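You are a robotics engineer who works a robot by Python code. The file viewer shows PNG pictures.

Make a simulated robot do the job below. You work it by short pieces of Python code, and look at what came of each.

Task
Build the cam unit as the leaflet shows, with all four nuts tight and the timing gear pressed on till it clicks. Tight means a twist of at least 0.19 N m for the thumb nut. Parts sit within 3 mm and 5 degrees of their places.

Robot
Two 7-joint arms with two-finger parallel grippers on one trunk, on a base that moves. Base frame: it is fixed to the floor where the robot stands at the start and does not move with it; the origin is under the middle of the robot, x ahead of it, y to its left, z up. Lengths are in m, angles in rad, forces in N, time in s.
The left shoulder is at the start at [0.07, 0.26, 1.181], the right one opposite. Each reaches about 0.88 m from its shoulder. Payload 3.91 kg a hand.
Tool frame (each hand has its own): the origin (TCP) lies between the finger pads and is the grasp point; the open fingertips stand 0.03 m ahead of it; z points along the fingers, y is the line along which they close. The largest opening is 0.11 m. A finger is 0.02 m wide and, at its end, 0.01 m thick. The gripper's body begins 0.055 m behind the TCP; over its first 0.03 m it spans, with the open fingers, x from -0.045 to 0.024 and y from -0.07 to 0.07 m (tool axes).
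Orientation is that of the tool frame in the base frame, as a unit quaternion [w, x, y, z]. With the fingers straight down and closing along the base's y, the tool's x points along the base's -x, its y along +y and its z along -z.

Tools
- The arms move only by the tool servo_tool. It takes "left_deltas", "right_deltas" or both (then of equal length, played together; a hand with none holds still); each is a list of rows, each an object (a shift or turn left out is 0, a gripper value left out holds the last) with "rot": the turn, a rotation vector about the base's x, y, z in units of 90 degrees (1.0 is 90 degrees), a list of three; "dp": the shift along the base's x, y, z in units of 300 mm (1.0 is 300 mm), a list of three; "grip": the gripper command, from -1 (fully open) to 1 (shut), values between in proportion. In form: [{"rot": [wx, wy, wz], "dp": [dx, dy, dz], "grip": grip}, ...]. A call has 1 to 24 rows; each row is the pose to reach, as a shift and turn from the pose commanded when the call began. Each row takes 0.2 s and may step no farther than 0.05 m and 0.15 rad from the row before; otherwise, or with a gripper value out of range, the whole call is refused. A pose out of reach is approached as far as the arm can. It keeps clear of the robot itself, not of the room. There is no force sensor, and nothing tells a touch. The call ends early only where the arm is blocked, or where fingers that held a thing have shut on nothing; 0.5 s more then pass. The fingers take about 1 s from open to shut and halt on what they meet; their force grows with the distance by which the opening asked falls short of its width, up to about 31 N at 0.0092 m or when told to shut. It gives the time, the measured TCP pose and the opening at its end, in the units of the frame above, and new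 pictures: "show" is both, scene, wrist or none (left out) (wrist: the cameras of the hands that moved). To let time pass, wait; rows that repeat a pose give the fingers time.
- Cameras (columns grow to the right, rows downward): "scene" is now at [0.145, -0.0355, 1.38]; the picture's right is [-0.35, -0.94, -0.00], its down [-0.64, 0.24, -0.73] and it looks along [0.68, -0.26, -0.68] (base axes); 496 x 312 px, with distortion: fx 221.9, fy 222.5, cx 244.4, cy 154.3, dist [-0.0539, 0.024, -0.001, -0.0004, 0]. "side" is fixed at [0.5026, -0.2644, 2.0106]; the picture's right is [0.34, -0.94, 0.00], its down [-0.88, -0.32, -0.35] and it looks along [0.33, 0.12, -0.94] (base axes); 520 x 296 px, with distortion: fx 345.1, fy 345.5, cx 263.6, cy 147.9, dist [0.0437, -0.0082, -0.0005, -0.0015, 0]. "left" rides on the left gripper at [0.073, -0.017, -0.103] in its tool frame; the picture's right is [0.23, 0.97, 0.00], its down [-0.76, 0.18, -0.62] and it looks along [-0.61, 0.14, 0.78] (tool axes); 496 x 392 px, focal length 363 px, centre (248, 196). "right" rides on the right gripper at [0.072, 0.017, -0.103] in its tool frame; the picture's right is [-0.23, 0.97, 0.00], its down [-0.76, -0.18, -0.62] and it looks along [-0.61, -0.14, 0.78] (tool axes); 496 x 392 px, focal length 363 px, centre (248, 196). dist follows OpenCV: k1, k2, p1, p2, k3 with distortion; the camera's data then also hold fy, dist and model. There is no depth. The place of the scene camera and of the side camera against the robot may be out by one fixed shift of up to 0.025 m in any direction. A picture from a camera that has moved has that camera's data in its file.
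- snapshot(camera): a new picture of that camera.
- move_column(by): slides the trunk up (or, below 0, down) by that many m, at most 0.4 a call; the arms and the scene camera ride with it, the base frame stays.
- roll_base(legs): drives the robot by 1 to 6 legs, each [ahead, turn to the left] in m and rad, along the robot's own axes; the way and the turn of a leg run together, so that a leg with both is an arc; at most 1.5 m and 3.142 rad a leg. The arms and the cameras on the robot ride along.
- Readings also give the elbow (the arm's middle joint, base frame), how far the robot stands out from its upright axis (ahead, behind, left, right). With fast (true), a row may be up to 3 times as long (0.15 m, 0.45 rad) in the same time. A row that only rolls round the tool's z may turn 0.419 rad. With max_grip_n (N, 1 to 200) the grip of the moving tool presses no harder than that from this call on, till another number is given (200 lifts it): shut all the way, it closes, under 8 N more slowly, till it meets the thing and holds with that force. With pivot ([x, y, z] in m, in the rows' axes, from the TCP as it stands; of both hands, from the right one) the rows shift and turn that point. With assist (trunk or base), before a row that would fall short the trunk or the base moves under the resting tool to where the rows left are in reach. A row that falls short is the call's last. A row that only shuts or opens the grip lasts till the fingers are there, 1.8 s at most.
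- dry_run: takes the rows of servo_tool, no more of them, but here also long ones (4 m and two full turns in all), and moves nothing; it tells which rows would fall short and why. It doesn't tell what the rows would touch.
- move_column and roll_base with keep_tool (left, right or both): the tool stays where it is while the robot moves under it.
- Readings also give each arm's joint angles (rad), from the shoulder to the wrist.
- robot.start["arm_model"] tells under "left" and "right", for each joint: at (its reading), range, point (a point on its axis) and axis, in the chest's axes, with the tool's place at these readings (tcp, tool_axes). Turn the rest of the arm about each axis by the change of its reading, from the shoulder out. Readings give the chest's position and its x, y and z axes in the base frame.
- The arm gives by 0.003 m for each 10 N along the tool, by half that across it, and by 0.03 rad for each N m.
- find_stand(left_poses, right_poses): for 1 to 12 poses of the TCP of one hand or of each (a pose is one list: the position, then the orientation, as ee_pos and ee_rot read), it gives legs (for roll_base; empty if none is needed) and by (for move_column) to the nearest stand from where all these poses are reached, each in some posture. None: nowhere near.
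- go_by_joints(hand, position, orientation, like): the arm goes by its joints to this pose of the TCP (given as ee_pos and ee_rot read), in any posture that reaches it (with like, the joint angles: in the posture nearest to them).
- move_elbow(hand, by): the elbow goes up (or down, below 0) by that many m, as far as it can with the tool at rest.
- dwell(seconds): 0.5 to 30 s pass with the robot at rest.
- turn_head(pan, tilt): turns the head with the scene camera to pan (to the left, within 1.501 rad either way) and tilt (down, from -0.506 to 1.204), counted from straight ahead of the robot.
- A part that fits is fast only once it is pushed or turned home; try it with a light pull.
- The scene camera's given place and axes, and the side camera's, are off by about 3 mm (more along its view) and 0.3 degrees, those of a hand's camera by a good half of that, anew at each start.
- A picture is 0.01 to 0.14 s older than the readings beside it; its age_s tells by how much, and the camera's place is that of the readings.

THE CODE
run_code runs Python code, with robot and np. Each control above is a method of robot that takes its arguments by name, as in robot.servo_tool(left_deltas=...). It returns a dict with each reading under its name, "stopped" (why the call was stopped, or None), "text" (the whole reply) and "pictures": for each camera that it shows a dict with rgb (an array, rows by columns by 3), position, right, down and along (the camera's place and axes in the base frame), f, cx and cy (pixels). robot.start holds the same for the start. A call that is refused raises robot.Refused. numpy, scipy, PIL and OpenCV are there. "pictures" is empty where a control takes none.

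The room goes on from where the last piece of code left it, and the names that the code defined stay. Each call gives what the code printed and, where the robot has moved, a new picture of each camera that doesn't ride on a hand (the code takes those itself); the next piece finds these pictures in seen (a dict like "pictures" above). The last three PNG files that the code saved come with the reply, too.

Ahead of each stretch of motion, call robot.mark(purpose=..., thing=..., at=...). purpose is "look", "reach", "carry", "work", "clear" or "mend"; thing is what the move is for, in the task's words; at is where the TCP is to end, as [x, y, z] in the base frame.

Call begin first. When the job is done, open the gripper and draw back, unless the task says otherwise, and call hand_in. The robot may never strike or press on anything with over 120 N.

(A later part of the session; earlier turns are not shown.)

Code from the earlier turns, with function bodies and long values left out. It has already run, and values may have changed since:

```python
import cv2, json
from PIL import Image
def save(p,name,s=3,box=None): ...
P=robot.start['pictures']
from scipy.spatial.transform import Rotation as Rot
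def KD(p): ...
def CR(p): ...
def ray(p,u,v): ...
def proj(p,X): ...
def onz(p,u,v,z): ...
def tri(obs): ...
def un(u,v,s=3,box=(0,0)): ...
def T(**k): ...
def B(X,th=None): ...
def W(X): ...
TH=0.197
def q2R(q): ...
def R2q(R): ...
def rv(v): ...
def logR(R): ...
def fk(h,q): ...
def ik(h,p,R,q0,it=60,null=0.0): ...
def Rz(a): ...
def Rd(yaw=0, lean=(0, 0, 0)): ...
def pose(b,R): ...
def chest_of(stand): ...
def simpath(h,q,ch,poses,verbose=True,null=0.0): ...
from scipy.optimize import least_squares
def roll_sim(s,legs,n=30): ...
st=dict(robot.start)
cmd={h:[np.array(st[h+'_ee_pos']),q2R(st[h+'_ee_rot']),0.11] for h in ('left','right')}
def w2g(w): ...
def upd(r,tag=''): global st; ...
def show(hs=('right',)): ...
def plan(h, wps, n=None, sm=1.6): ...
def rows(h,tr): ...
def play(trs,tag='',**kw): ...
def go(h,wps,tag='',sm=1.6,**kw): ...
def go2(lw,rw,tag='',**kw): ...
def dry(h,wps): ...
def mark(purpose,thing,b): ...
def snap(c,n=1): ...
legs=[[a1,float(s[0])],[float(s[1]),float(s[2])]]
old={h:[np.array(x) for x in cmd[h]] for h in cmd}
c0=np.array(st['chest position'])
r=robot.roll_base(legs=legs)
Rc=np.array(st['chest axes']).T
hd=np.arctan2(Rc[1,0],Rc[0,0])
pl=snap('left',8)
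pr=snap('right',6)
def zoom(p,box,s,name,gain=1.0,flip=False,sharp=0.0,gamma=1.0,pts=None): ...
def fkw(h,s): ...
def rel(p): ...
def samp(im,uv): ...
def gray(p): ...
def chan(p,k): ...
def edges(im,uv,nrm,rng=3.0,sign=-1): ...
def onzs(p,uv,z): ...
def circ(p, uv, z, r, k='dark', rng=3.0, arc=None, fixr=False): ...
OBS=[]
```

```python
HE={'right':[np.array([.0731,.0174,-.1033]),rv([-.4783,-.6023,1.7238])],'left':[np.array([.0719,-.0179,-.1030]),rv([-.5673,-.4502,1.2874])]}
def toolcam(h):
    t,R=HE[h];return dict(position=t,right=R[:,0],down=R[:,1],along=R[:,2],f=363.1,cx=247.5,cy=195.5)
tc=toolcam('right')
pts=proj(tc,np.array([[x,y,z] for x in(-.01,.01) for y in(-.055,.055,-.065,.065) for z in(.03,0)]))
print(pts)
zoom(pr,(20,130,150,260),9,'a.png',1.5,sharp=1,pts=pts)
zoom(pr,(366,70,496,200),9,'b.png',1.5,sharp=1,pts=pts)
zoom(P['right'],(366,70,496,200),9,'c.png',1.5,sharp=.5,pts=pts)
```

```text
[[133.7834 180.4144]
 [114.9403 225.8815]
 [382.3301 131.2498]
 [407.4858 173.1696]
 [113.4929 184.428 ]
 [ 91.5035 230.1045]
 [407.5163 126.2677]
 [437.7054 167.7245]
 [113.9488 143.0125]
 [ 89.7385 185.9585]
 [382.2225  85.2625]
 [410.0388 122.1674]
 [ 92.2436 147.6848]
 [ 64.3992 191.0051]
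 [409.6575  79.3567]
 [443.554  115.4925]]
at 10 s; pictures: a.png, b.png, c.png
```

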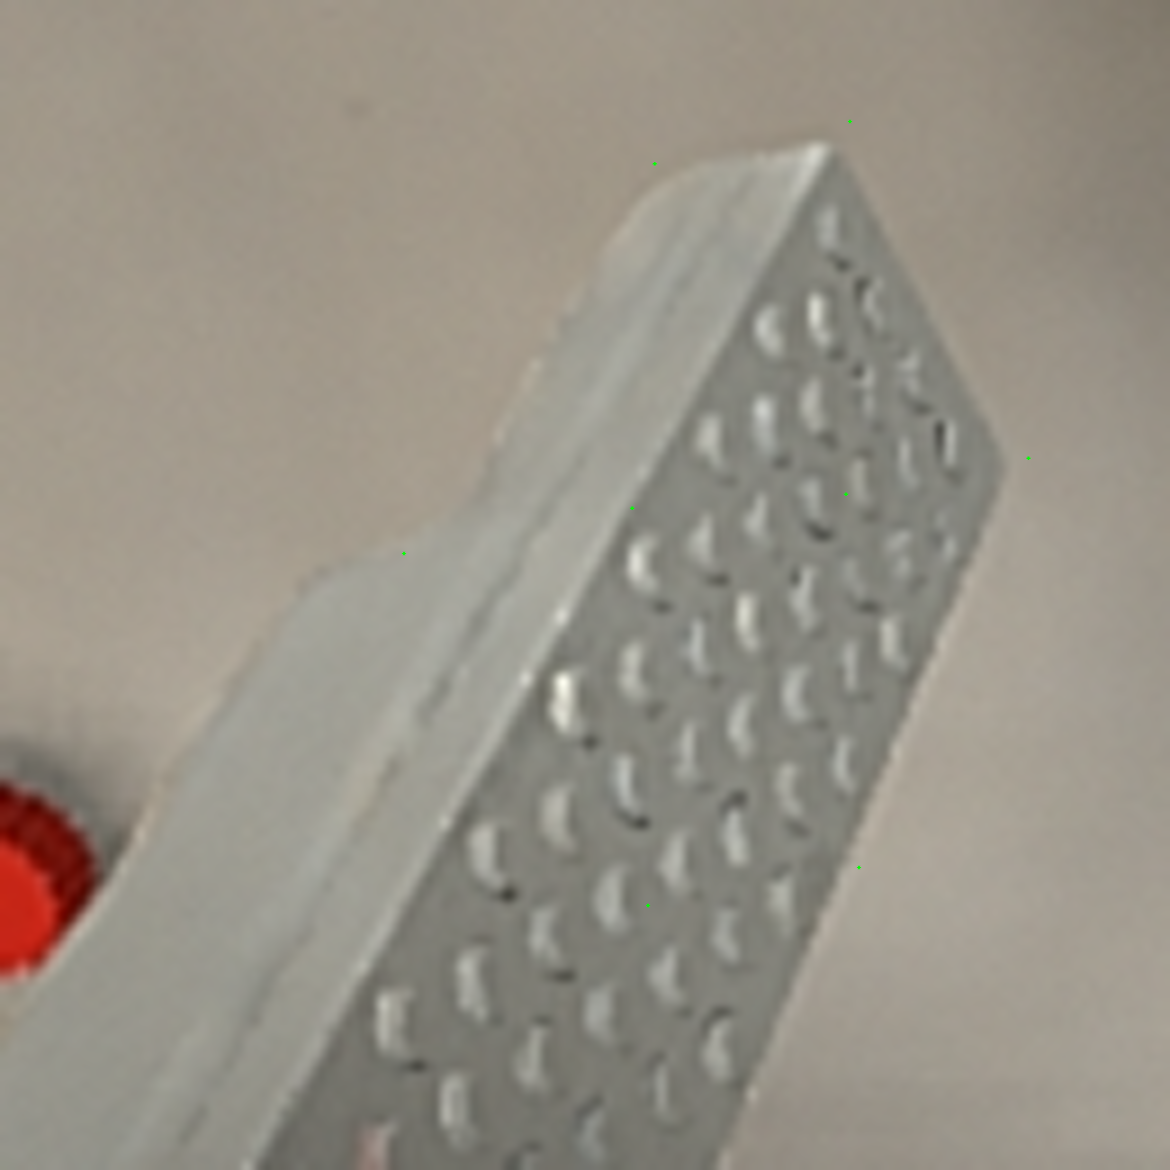

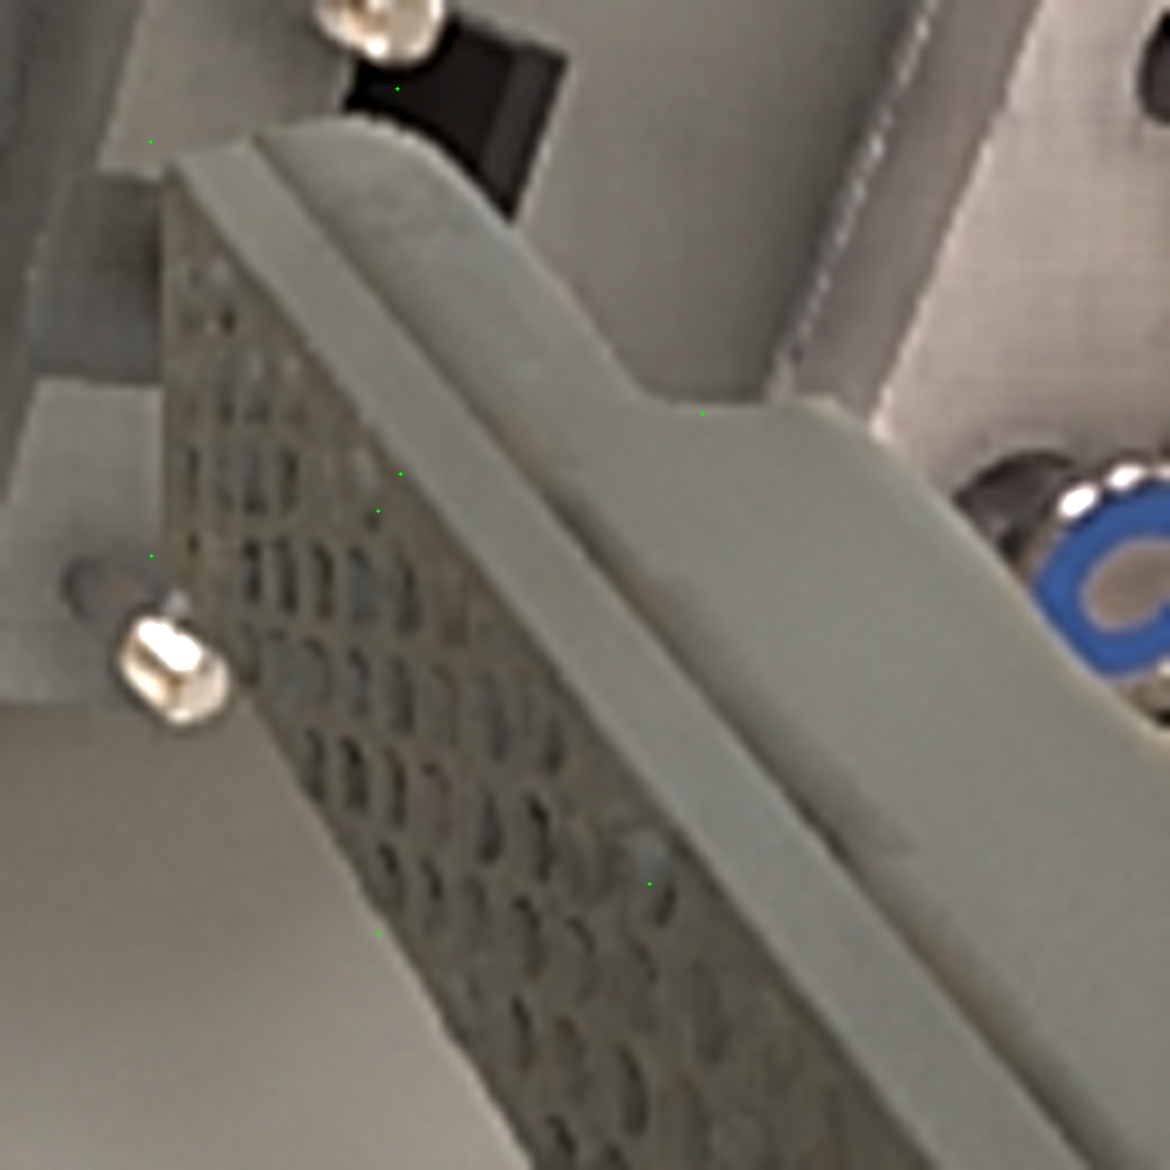

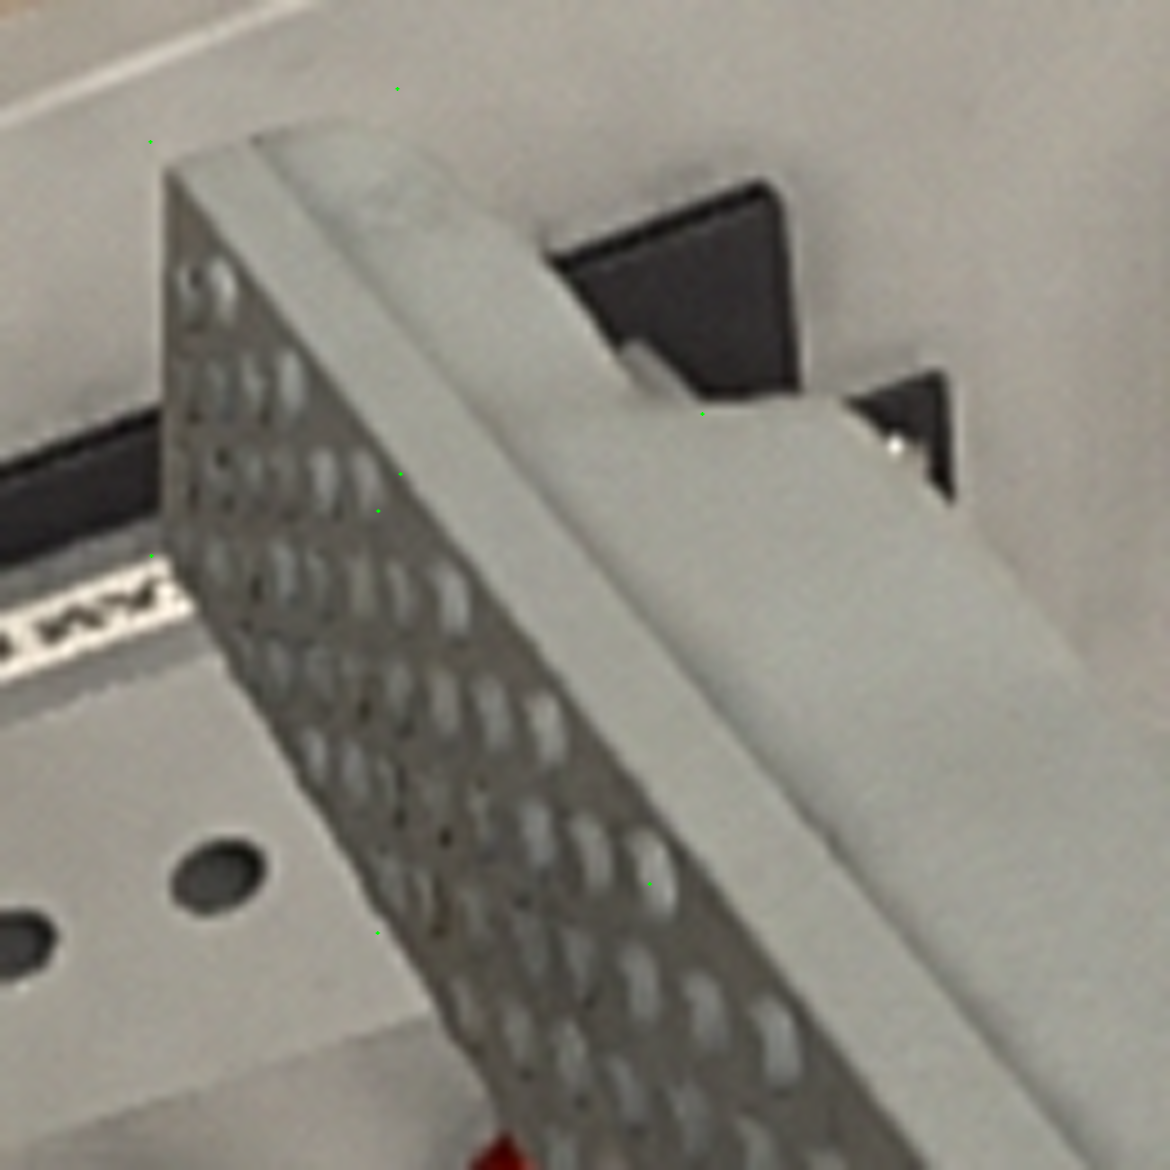

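```python
mark('reach','tappet',(.688,-.187,.905))
go('right',[((.695,-.26,1.03),Rd(70),.07),((.689,-.19,.965),Rd(90),.044)],'pre t2')
p2=snap('right',4);save(p2,'a.png');rel(p2)
```

```text
right t 12.6 tcp [ 0.6906 -0.19    0.9635] err mm [ 1.6 -0.  -1.5] rot err mrad [0.3 2.8 5.6] w 0.0434 
   q [1.848, -0.154, -2.105, 1.988, -0.937, 0.035, 2.065] elbow [ 0.7484 -0.3725  1.3653] chest [ 0.3176 -0.1938  1.2811]
right read [ 0.0734  0.0192 -0.1048] [-0.4789 -0.6024  1.7253]
right fk [ 0.0734  0.0182 -0.1045] [-0.4795 -0.6003  1.7241]
right cmd [ 0.0735  0.017  -0.1033] [-0.4824 -0.5984  1.721 ]
at 13 s; pictures: scene, side, a.png
```

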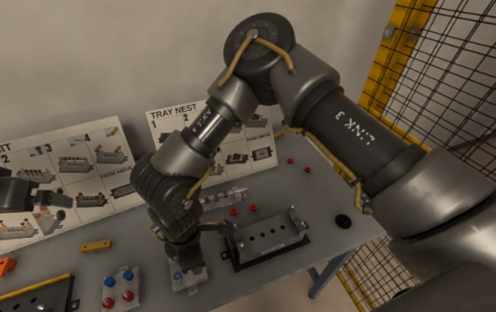

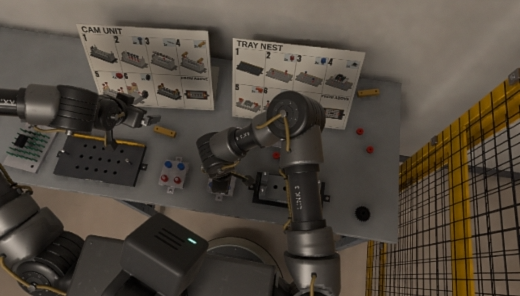

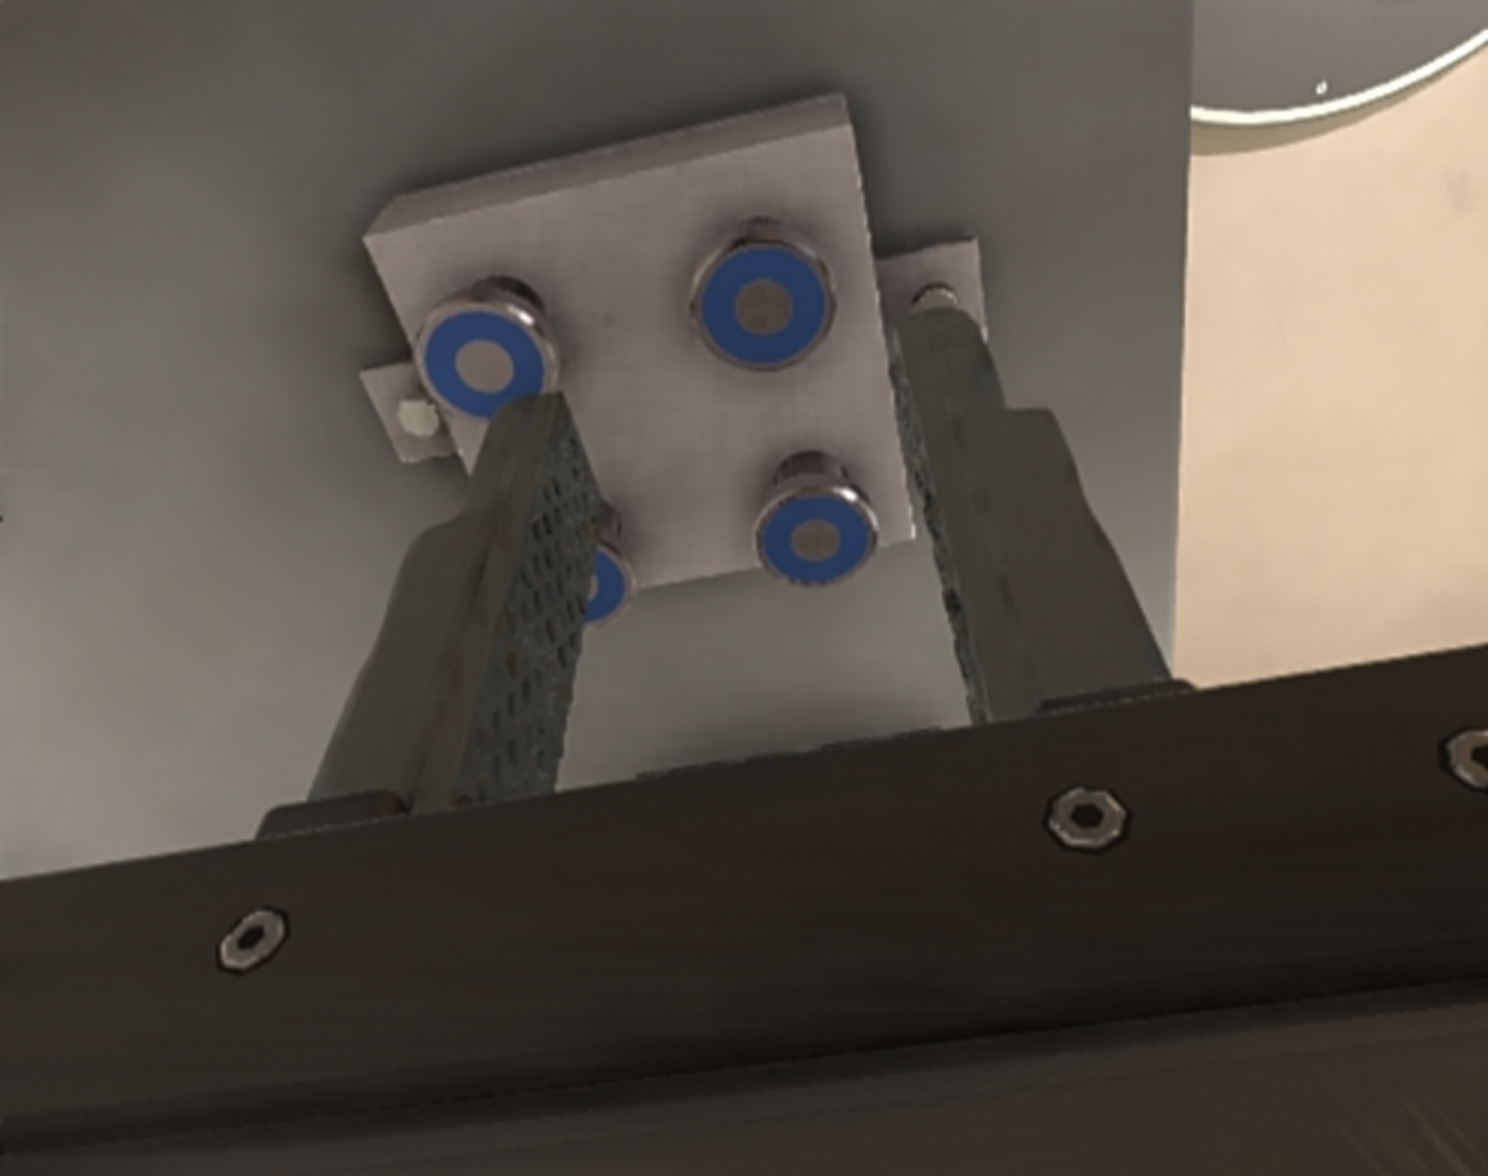

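```python
HE0={h:[HE[h][0].copy(),HE[h][1].copy()] for h in HE}
HE0['right'][0]=np.array([.0731,.0176,-.1036])
def fused(p):
    h=p['cam'];s=p['st']
    Rc=CR(p)@HE0[h][1].T
    tf,Rf=fkw(h,s)
    R=Rot.from_matrix([q2R(s[h+'_ee_rot']),Rf,Rc]).mean().as_matrix()
    t=np.mean([s[h+'_ee_pos'],tf,p['position']-R@HE0[h][0]],0)
    return t,R
def mkcam(p,t,R,he):
    Rc=R@he[1];q=dict(p);q.update(position=t+R@he[0],right=Rc[:,0],down=Rc[:,1],along=Rc[:,2],cx=247.5,cy=195.5);q['tool']=(t,R);return q
def C(p):
    t,R=p.get('ba',None) or fused(p);return mkcam(p,t,R,HE[p['cam']])
def pj(t,R,X):
    Y=(X-t)@R;return Y[...,:2]/Y[...,2:]*363.1+[247.5,195.5]
# finger corners: hand, sign x, y, pixel
FO=[('right',1,-.055,un(830,141,9,(20,130))),('right',-1,-.055,un(1008,468,9,(20,130))),('right',1,.055,un(166,163,9,(366,70))),('right',-1,.055,un(161,552,9,(366,70)))]
PT={}
def addc(p,n,uv,z,r,k='dark',**kw):
    o=circ(C(p),uv,z,r,k,**kw);print(n,o)
    OBS[:]=[x for x in OBS if not(x[0] is p and x[1]==n)]
    OBS.append((p,n,o[0]));PT.setdefault(n,W(o[1]));return o
def addp(p,n,uv,z):
    OBS[:]=[x for x in OBS if not(x[0] is p and x[1]==n)]
    OBS.append((p,n,np.array(uv),0.6));PT.setdefault(n,onz(C(p),*uv,z))
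for p,n,uv in OBS: PT.setdefault(n,onz(p,*uv,.897))
addc(p2,'t2',un(764,307),.89,.0105,'blue');addc(p2,'t4',un(485,366),.89,.0105,'blue',arc=[(-170,100)]);addc(p2,'t1',un(816,541),.89,.0105,'blue')
addc(pr,'t4',un(1474,404),.89,.0105,'blue',arc=[(180,380)],fixr=True)
for n,uv in [('t1',(361,194)),('t2',(238,190)),('t3',(379,307))]: addc(P['left'],n,un(*uv),.89,.0105,'blue')
SAMEZ=[['h1','h2','h3','h4'],['t1','t2','t3','t4']]
def BA(verbose=True):
    views=[]
    for o in OBS:
        if not any(o[0] is v for v in views): views.append(o[0])
    names=sorted({o[1] for o in OBS});F=[fused(v) for v in views];nv=len(views)
    vi=np.array([[i for i,v in enumerate(views) if v is o[0]][0] for o in OBS]);ni=np.array([names.index(o[1]) for o in OBS]);UV=np.array([o[2] for o in OBS]);SG=np.array([o[3] if len(o)>3 else .25 for o in OBS])
    X0=np.array([PT[n] for n in names])
    def unpack(x):
        he={h:[HE0[h][0]+x[6*i:6*i+3],HE0[h][1]@rv(x[6*i+3:6*i+6])] for i,h in enumerate(('right','left'))}
        V=x[16:16+6*nv].reshape(nv,6);TR=[]
        for v,(t,R),d in zip(views,F,V):
            t=t+d[:3];R=rv(d[3:])@R
            if 'cmd' not in v: t=Rz(x[14])@t+[x[12],x[13],0];R=Rz(x[14])@R
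            TR.append((t,R))
        return he,V,TR,X0+x[16+6*nv:].reshape(-1,3)
    def res(x):
        he,V,TR,X=unpack(x);r=np.zeros((len(OBS),2))
        for i,v in enumerate(views):
            t,R=TR[i];e=he[v['cam']];m=vi==i
            r[m]=(pj(t+R@e[0],R@e[1],X[ni[m]])-UV[m])/SG[m,None]
        rf=[(pj(*he[h],np.array([s*(.01+x[15]),y,.03]))-uv)/.5 for h,s,y,uv in FO]
        rz=[]
        for g in SAMEZ:
            z=np.array([X[names.index(n),2] for n in g if n in names])
            if len(z): rz+=list((z-z.mean())/1e-4)
        return np.r_[r.ravel(),np.ravel(rf),rz,x[:12]/np.tile([.002]*3+[.004]*3,2),x[12:15]/[.003,.003,.004],x[15]/.0005,(V/([.0005]*3+[.0011]*3)).ravel(),x[16+6*nv:]/.03]
    s=least_squares(res,np.zeros(16+6*nv+3*len(names)),x_scale=1e-3)
    he,V,TR,X=unpack(s.x);HE.update(he);sg=np.sqrt(np.diag(np.linalg.inv(s.jac.T@s.jac)))
    for v,tr in zip(views,TR): v['ba']=tr
    for n,x in zip(names,X): PT[n]=x
    print('cost',2*s.cost,'HE',s.x[:12]*1e3,'\n sd',sg[:12]*1e3,'odo',s.x[12:16]*1e3)
    r=s.fun[:2*len(OBS)].reshape(-1,2)
    print('big',[(o[0].get('id'),o[1],np.round(e,1)) for o,e in zip(OBS,r) if abs(e).max()>2],'fing',s.fun[2*len(OBS):2*len(OBS)+2*len(FO)].round(1))
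    if verbose:
        for i,n in enumerate(names):
            if verbose is True or n[0] in verbose: print(n,B(PT[n]),(sg[16+6*nv+3*i:][:3]*1e3).round(1))
BA()
zoom(P['left'],(60,70,130,140),12,'a.png',1.5,sharp=.5);zoom(P['left'],(350,130,420,200),12,'b.png',1.5,sharp=.5);zoom(p2,(120,60,330,220),7,'c.png',1.5,sharp=.5)
```

```text
t2 (array([253.9564, 102.0636]), array([ 0.6869, -0.1851,  0.89  ]), np.float64(0.01054), 5e-05)
t4 (array([161.1016, 121.6877]), array([ 0.7378, -0.1854,  0.89  ]), np.float64(0.01047), 5e-05)
t1 (array([271.2973, 179.6823]), array([ 0.6872, -0.1342,  0.89  ]), np.float64(0.01054), 5e-05)
t4 (array([491.8922, 133.9942]), array([ 0.7375, -0.1842,  0.89  ]), 0.0105, 0.0002)
t1 (array([119.5428,  64.8781]), array([ 0.6896, -0.1369,  0.89  ]), np.float64(0.01049), 6e-05)
t2 (array([78.6192, 63.3871]), array([ 0.6893, -0.1873,  0.89  ]), np.float64(0.01042), 8e-05)
t3 (array([126.3977, 103.137 ]), array([ 0.7402, -0.1373,  0.89  ]), np.float64(0.01042), 8e-05)
cost 7.015891343754853 HE [-0.6253 -0.2888  2.4509  0.1271  1.0146  0.057   0.5785 -0.1204  0.3556  1.281   0.0043  0.6928] 
 sd [0.4001 0.4674 0.3237 2.74   2.6779 1.4973 1.7781 1.7583 1.837  3.4954 3.2579 3.6084] odo [-1.0648  0.5023  0.3669 -0.522 ]
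big [] fing [ 0.7  0.4 -0.5 -0.6 -0.6 -0.8  0.4  1. ]
h1 [ 0.7114 -0.3481  0.895 ] [0.8 1.2 4. ]
h2 [ 0.7112 -0.3802  0.895 ] [0.9 0.9 4. ]
h3 [ 0.7109 -0.4123  0.895 ] [0.9 0.6 4. ]
h4 [ 0.7108 -0.4443  0.895 ] [1.  0.5 4. ]
t1 [ 0.6869 -0.1355  0.8906] [0.5 1.4 1.9]
t2 [ 0.6866 -0.1857  0.8906] [0.5 1.  1.9]
t3 [ 0.7374 -0.1358  0.8906] [0.7 1.4 1.9]
t4 [ 0.7368 -0.1859  0.8906] [0.7 1.1 1.9]
at 13 s; pictures: a.png, b.png, c.png
```

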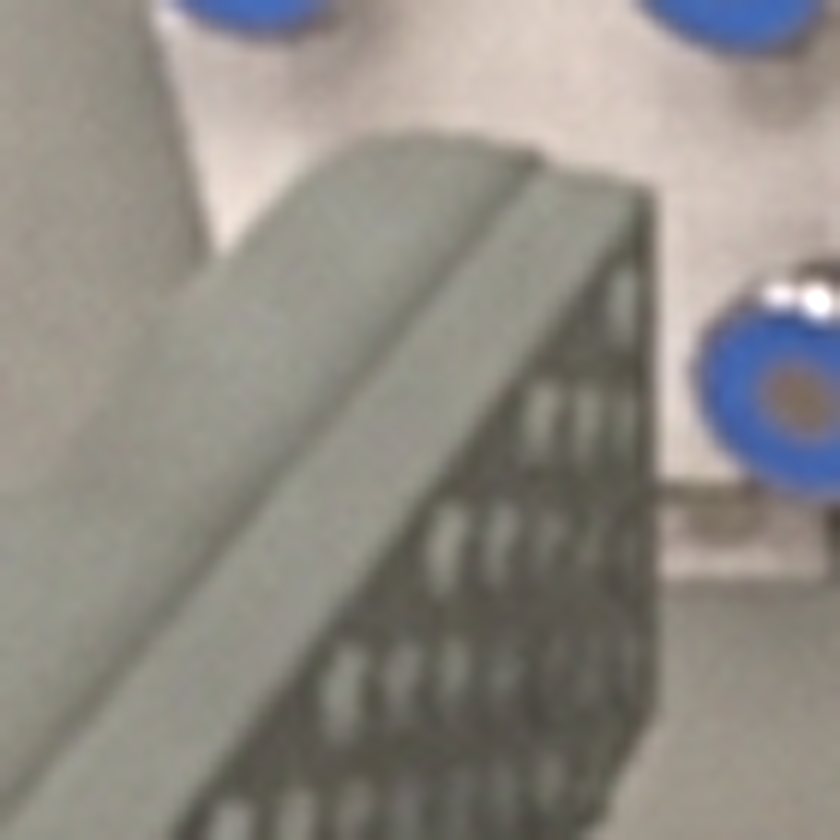

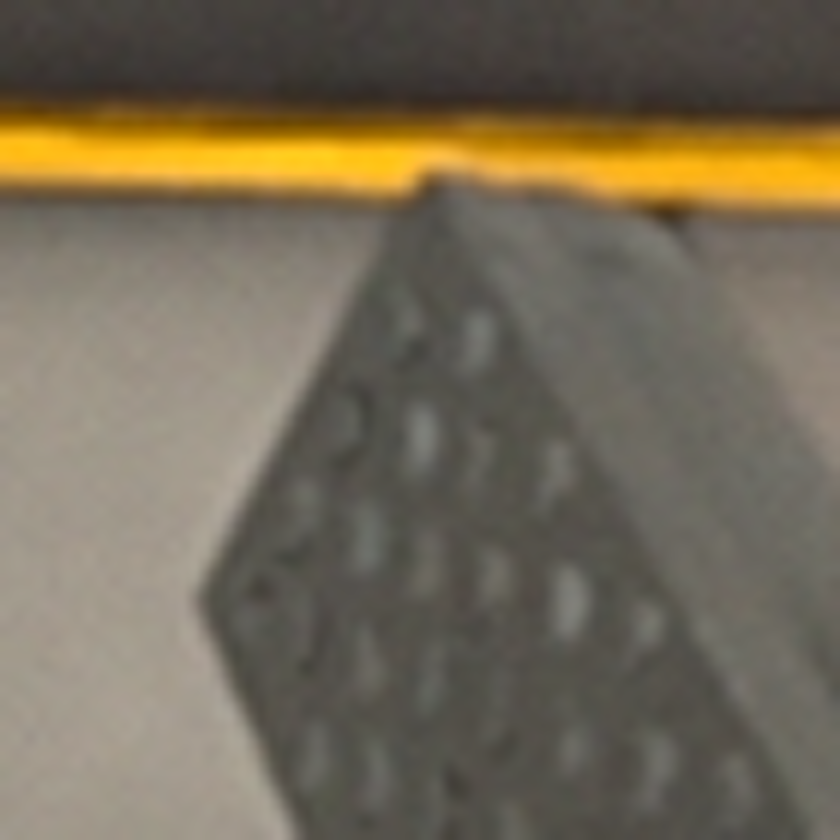

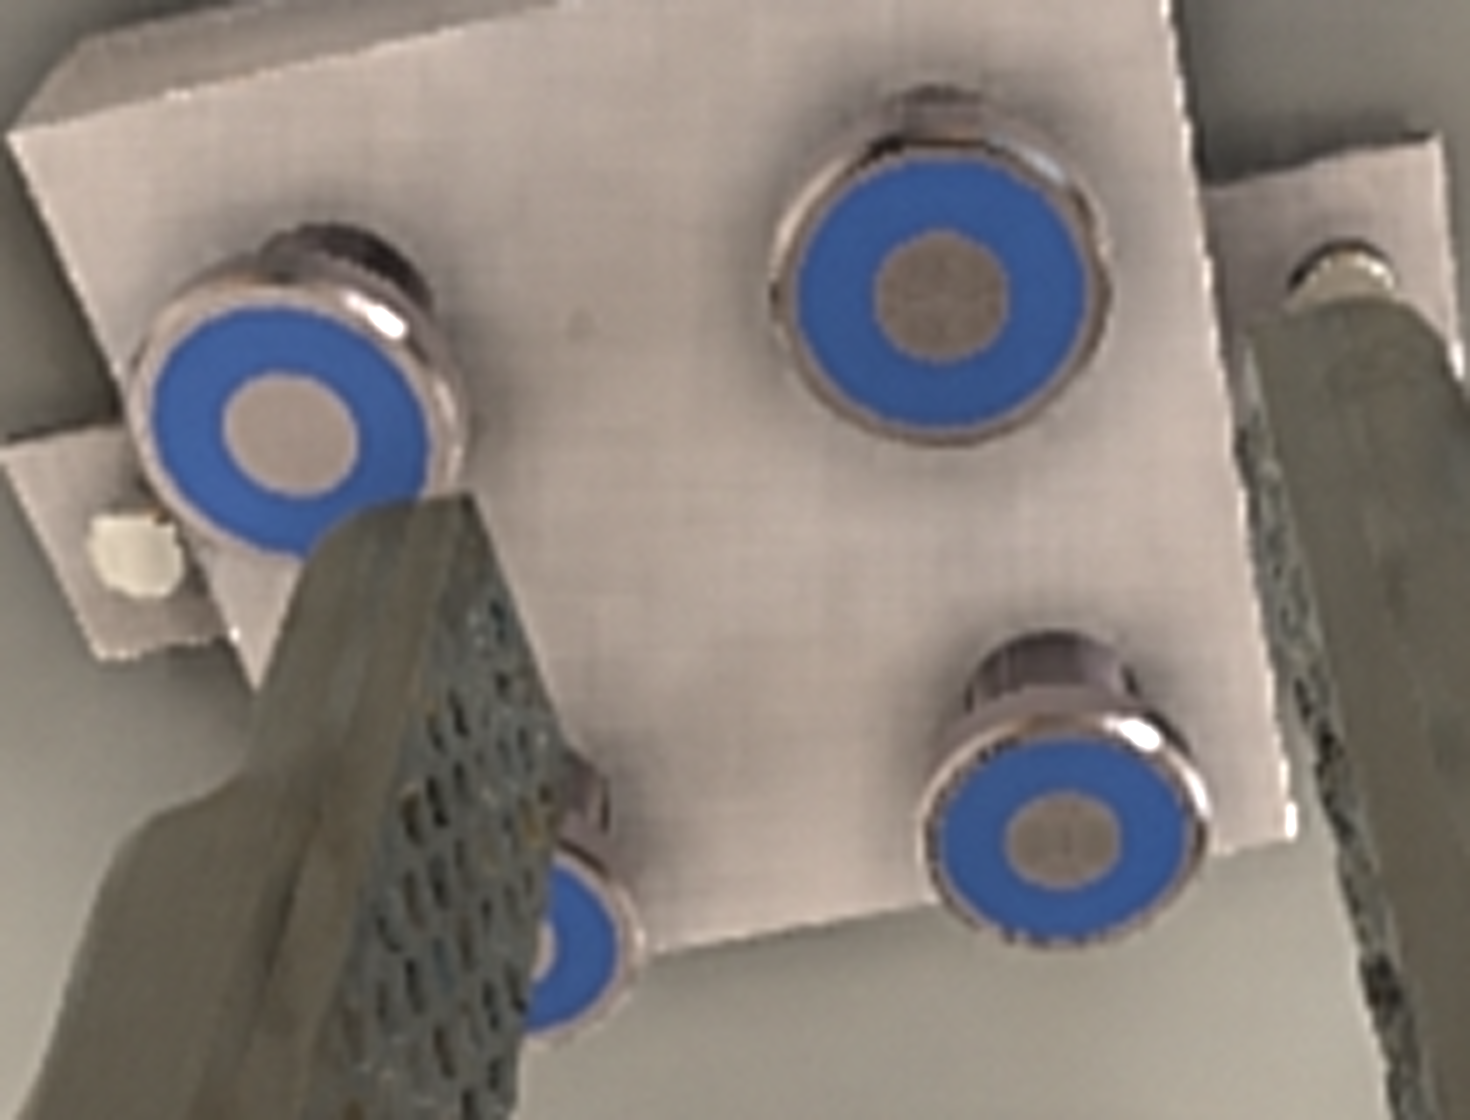

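```python
FO+=[('left',1,-.055,un(657,187,12,(60,70))),('left',-1,-.055,un(659,712,12,(60,70))),('left',1,.055,un(428,167,12,(350,130))),('left',-1,.055,un(194,598,12,(350,130))),('right',1,-.0217,un(470,489,7,(120,60)))]
BA()
def off(p):
    t,R=C(p)['tool'];c=p['cmd'][p['cam']];print('tool',B(t),'-cmd mm',B(t-c[0])*1e3,'mrad',B(logR(R@c[1].T))*1e3)
off(pr);off(p2)
c=C(p2)
for z in (.86,.865,.87): print(z,B(onz(c,*un(1050,630,7,(120,60)),z)),B(onz(c,*un(363,238),z)),B(onz(c,*un(852,124),z)),B(onz(c,*un(914,537),z)))
for z in (.84,.845,.85): print(z,B(onz(c,*un(394,195),z)),B(onz(c,*un(843,92),z)))
```

```text
cost 15.979623257960501 HE [-0.7447  0.0467  2.6442 -0.0615 -0.3379  0.0144 -0.338  -0.444   0.9458  1.439  -0.1852 -0.5525] 
 sd [0.389  0.4393 0.3128 2.707  2.5688 1.4697 0.4769 0.5198 0.3652 3.4036 2.9771 1.7058] odo [-1.8864  0.8542  0.4079 -0.5387]
big [] fing [-0.2  0.7 -1.3 -0.4 -1.  -0.8  0.2  1.   0.4 -0.2 -0.4  0.6 -0.2 -0.1  0.2 -0.2  2.3 -0.4]
h1 [ 0.7116 -0.3477  0.8937] [0.7 1.  3.3]
h2 [ 0.7114 -0.3799  0.8937] [0.8 0.8 3.3]
h3 [ 0.7111 -0.4121  0.8937] [0.8 0.6 3.3]
h4 [ 0.711  -0.4443  0.8937] [0.9 0.5 3.3]
t1 [ 0.687  -0.1356  0.8904] [0.5 1.1 1.5]
t2 [ 0.6866 -0.1857  0.8904] [0.5 0.8 1.5]
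t3 [ 0.7373 -0.1358  0.8904] [0.7 1.1 1.5]
t4 [ 0.7368 -0.186   0.8904] [0.6 0.8 1.5]
tool [ 0.7059 -0.426   1.1002] -cmd mm [ 0.4097  1.1099 -0.7576] mrad [ 1.7789  0.2662 -0.6164]
tool [ 0.6899 -0.1902  0.964 ] -cmd mm [ 0.9362 -0.1954 -0.967 ] mrad [0.6075 2.6078 4.5271]
0.86 [ 0.6861 -0.1377  0.86  ] [ 0.7607 -0.2032  0.86  ] [ 0.666  -0.2028  0.86  ] [ 0.6669 -0.1091  0.86  ]
0.865 [ 0.6858 -0.1407  0.865 ] [ 0.7585 -0.2046  0.865 ] [ 0.6662 -0.2043  0.865 ] [ 0.667  -0.1129  0.865 ]
0.87 [ 0.6854 -0.1438  0.87  ] [ 0.7564 -0.2061  0.87  ] [ 0.6663 -0.2058  0.87  ] [ 0.6672 -0.1166  0.87  ]
0.84 [ 0.7591 -0.2043  0.84  ] [ 0.6661 -0.2032  0.84  ]
0.845 [ 0.7572 -0.2056  0.845 ] [ 0.6662 -0.2046  0.845 ]
0.85 [ 0.7553 -0.2069  0.85  ] [ 0.6664 -0.2059  0.85  ]
at 13 s; pictures: none, as the robot has not moved
```

```python
mark('reach','tappet',(.686,-.1862,.9140))
go('right',[((.686,-.1862,.935),None,.040,.025),((.686,-.1862,.9140),None,None,.015)],'down t2')
def grip(h,w,n=None,tag='grip'):
    kw={} if n is None else {'max_grip_n':n}
    r=play({h:[(cmd[h][0],cmd[h][1],w)]},tag,**kw);show((h,));return r
p3=snap('right',2);o=addc(p3,'t2',proj(C(p3),PT['t2'])[0],.8904,.0105,'blue');off(p3);save(p3,'a.png',2)
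if np.hypot(*(o[1]-B(C(p3)['tool'][0]))[:2])<.002:
    grip('right',0.0,20)
    p4=snap('right',2);save(p4,'b.png',2);off(p4);print(circ(C(p4),o[0],.8904,.0105,'blue'))
```

```text
right t 14.0 tcp [ 0.6864 -0.1857  0.9121] err mm [ 0.4  0.5 -1.9] rot err mrad [0.  0.  5.6] w 0.0405 
   q [1.707, -0.171, -2.136, 1.916, -0.969, -0.059, 2.019] elbow [ 0.7534 -0.3696  1.3123] chest [ 0.3177 -0.1942  1.2795]
t2 (array([244.5014, 149.6118]), array([ 0.6865, -0.1852,  0.8904]), np.float64(0.01039), 5e-05)
tool [ 0.6859 -0.1859  0.9131] -cmd mm [-0.0973  0.253  -0.8997] mrad [1.2068 1.6998 3.555 ]
right t 15.2 tcp [ 0.6866 -0.1869  0.9125] err mm [ 0.6 -0.7 -1.5] rot err mrad [0.3 2.8 2.8] w 0.0241 
   q [1.709, -0.169, -2.135, 1.918, -0.969, -0.058, 2.019] elbow [ 0.7544 -0.369   1.3122] chest [ 0.3179 -0.1944  1.2795]
tool [ 0.686  -0.1866  0.9134] -cmd mm [-0.0135 -0.3743 -0.5929] mrad [1.0703 2.7107 2.3342]
(array([245.6129, 148.3353]), array([ 0.686 , -0.1862,  0.8904]), np.float64(0.01036), 5e-05)
at 15 s; pictures: scene, side, a.png, b.png
```

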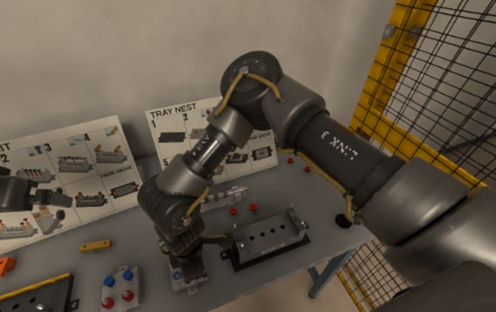

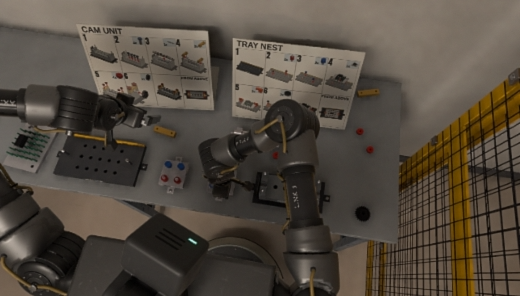

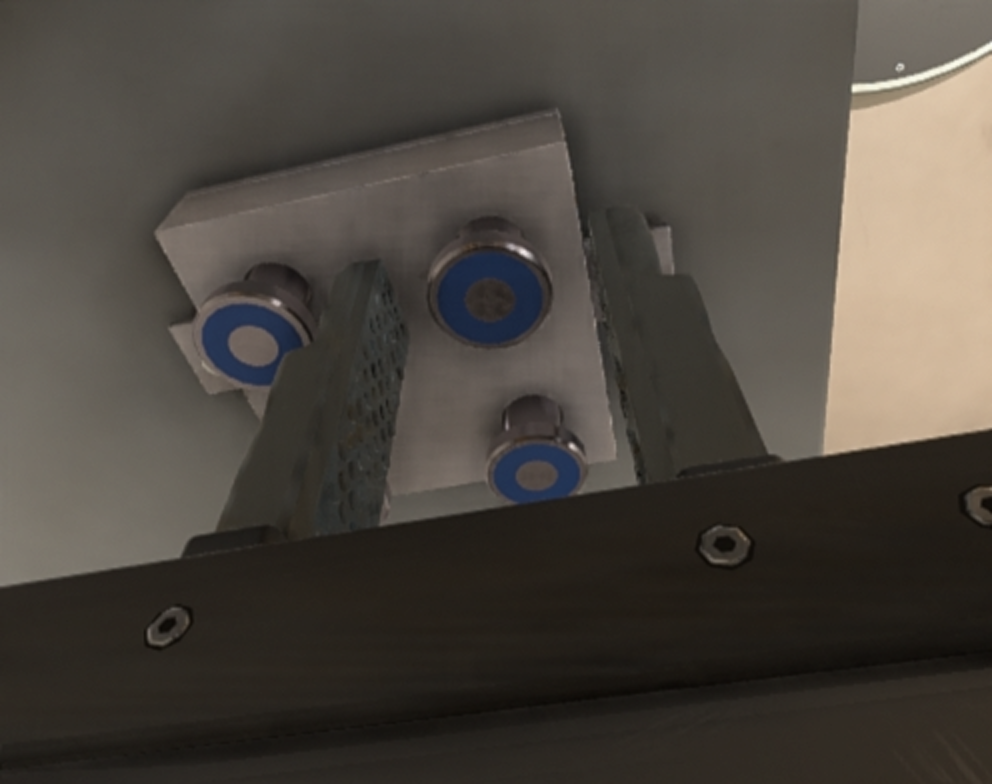

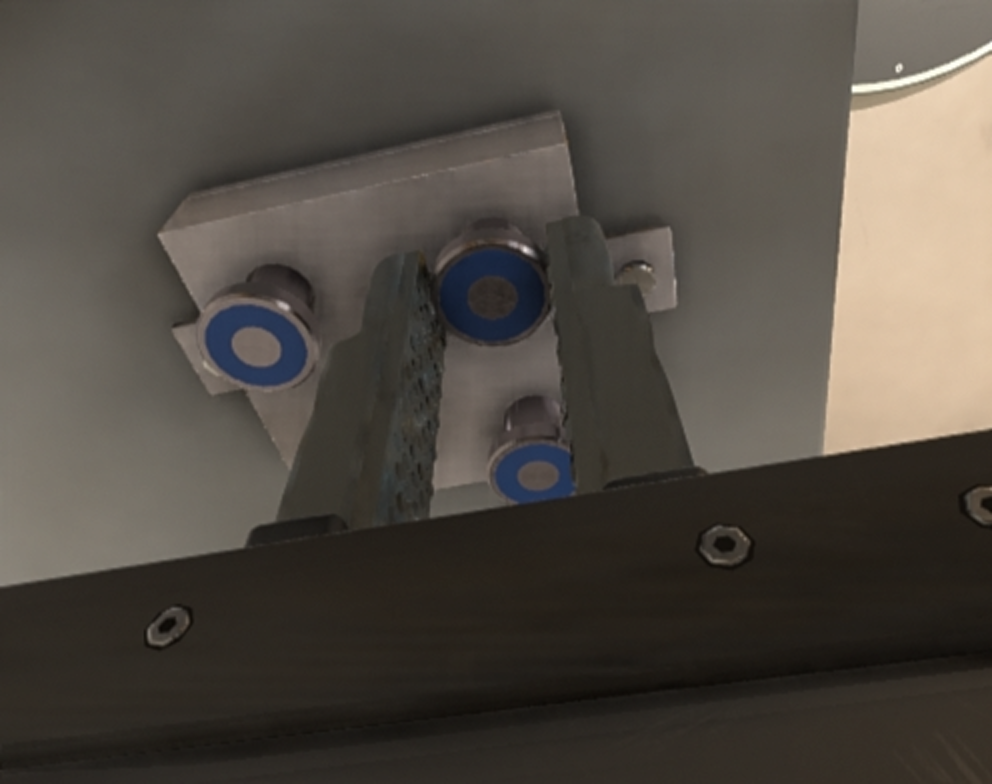

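```python
addc(p4,'t4',un(256,346,2),.8904,.0105,'blue');addc(p4,'t2',un(491,297,2),.8904,.0105,'blue')
addc(p3,'t4',un(252,345,2),.8904,.0105,'blue',arc=[(-160,90)])
for a,b in [((484,124),(950,594)),((481,363),(987,682))]:
    X,e=tri([(C(pr),*un(*a)),(C(P['right']),*un(*b))]);print(B(X),e)
assert B(X)[2]<.962
mark('carry','tappet',(.711,-.4443,.926))
go('right',[((.686,-.1862,.95),None,None,.014),((.692,-.21,1.02)),((.705,-.26,1.045)),((.711,-.35,1.045)),((.711,-.425,1.01)),((.7108,-.4443,.975),None,None,.025)],'carry t2')
p5=snap('right',4);save(p5,'a.png');off(p5)
```

```text
t4 (array([127.7225, 173.1116]), array([ 0.7365, -0.1857,  0.8904]), np.float64(0.0103), 4e-05)
t2 (array([245.6057, 148.3388]), array([ 0.686 , -0.1862,  0.8904]), np.float64(0.01036), 5e-05)
t4 (array([126.0762, 172.6676]), array([ 0.7368, -0.1855,  0.8904]), np.float64(0.01028), 3e-05)
[ 0.6825 -0.4843  0.9407] [0.0001 0.0001]
[ 0.7382 -0.4846  0.9432] [0.0001 0.0001]
Traceback (most recent call last):
  File "code9", line 42, in go
    r=play({h:plan(h,wps,sm=sm)},tag,**kw);show((h,));return r
              ~~~~^^^^^^^^^^^^^
  File "code9", line 20, in plan
    p=K[-1][0] if b is None else W(b);R=K[-1][1] if R is None else R;w=K[-1][2] if w is None else w;v=v or .045
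                                 ~^^^
  File "code4", line 7, in W
    def W(X): return B(X,-TH)
                     ~^^^^^^^
  File "code4", line 6, in B
    return np.stack([c*X[...,0]+s*X[...,1],-s*X[...,0]+c*X[...,1],X[...,2]],-1)
                       ~^^^^^^^
IndexError: too many indices for array: array is 0-dimensional, but 1 were indexed
at 15 s; pictures: none, as the robot has not moved
```

```python
_plan=plan
def plan(h,wps,n=None,sm=1.6):
    return _plan(h,[(w,) if np.isscalar(w[0]) else w for w in wps],n,sm)
go('right',[((.686,-.1862,.95),None,None,.014),(.692,-.21,1.015),(.705,-.26,1.035),(.711,-.35,1.035),(.711,-.425,1.005),((.7108,-.4443,.975),None,None,.025)],'carry t2')
p5=snap('right',4);save(p5,'a.png');off(p5)
```

```text
STOPPED stopped in row 11 (right hand): the held thing left the tool; the commanded pose is now the measured one
t: 17.6
left_ee_pos: [0.7729, 0.2199, 1.1628]
left_ee_rot: [0.243, 0.029, 0.968, 0.053]
left_width: 0.11
left_joint angles: [2.334, 0.674, -2.136, 2.386, -1.145, -0.143, 2.95]
left_elbow: [0.5648, 0.3949, 1.4878]
right_ee_pos: [0.7764, -0.2548, 1.0125]
right_ee_rot: [0.001, 0.774, -0.633, -0.004]
right_width: 0.0
right_joint angles: [1.963, 0.461, -2.171, 2.309, -1.026, 0.002, 1.726]
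right_elbow: [0.8195, -0.4536, 1.3979]
right joints allow a turn about the tool's z of: [1.222, -4.712]
trunk travel left (down, up): [-0.792, 0.148]
robot x, y, heading: [0.3489, -0.1259, 0.186]
stands out: [0.516, 0.284, 0.552, 0.485]
chest position: [0.3501, -0.1306, 1.2815]
chest axes: [[0.9823, 0.1872, -0.0003], [-0.1872, 0.9823, 0.0019], [0.0006, -0.0018, 1.0]]
head pan, tilt: [-0.358, 0.752]
stopped in row 11 (right hand): the held thing left the tool; the commanded pose is now the measured one
Traceback (most recent call last):
  File "code20", line 5, in <module>
    go('right',[((.686,-.1862,.95),None,None,.014),(.692,-.21,1.015),(.705,-.26,1.035),(.711,-.35,1.035),(.711,-.425,1.005),((.7108,-.4443,.975),None,None,.025)],'carry t2')
    ~~^^^^^^^^^^^^^^^^^^^^^^^^^^^^^^^^^^^^^^^^^^^^^^^^^^^^^^^^^^^^^^^^^^^^^^^^^^^^^^^^^^^^^^^^^^^^^^^^^^^^^^^^^^^^^^^^^^^^^^^^^^^^^^^^^^^^^^^^^^^^^^^^^^^^^^^^^^^^^^^^^^^^^^^
  File "code9", line 42, in go
    r=play({h:plan(h,wps,sm=sm)},tag,**kw);show((h,));return r
  File "code9", line 39, in play
    if r['stopped']: print(r['text']);raise RuntimeError('stopped')
                                      ^^^^^^^^^^^^^^^^^^^^^^^^^^^^^
RuntimeError: stopped
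at 18 s; pictures: scene, side
```

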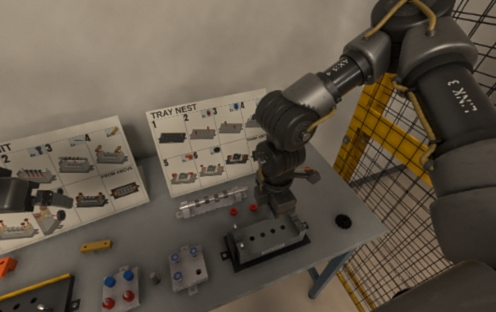

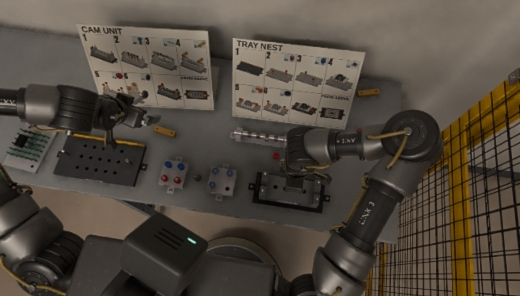

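```python
p5=snap('right',4);t,R=fused(p5);cmd['right']=[t,R,0.0];p5['cmd']['right']=[t.copy(),R.copy(),0.0];show()
sd1=snap('side',10);sc1=snap('scene',10)
zoom(sd1,(150,150,250,210),12,'a.png',1.8,sharp=1);zoom(sc1,(95,235,220,312),11,'b.png',1.8,sharp=1);save(p5,'c.png')
```

```text
right t 17.6 tcp [ 0.7115 -0.4018  1.0125] err mm [ 0.6 -1.2 -0.2] rot err mrad [-0.4  0.6 -1.6] w 0.0 
   q [1.963, 0.461, -2.171, 2.309, -1.026, 0.002, 1.726] elbow [ 0.7149 -0.6052  1.3979] chest [ 0.3178 -0.1966  1.2815]
at 18 s; pictures: a.png, b.png, c.png
```

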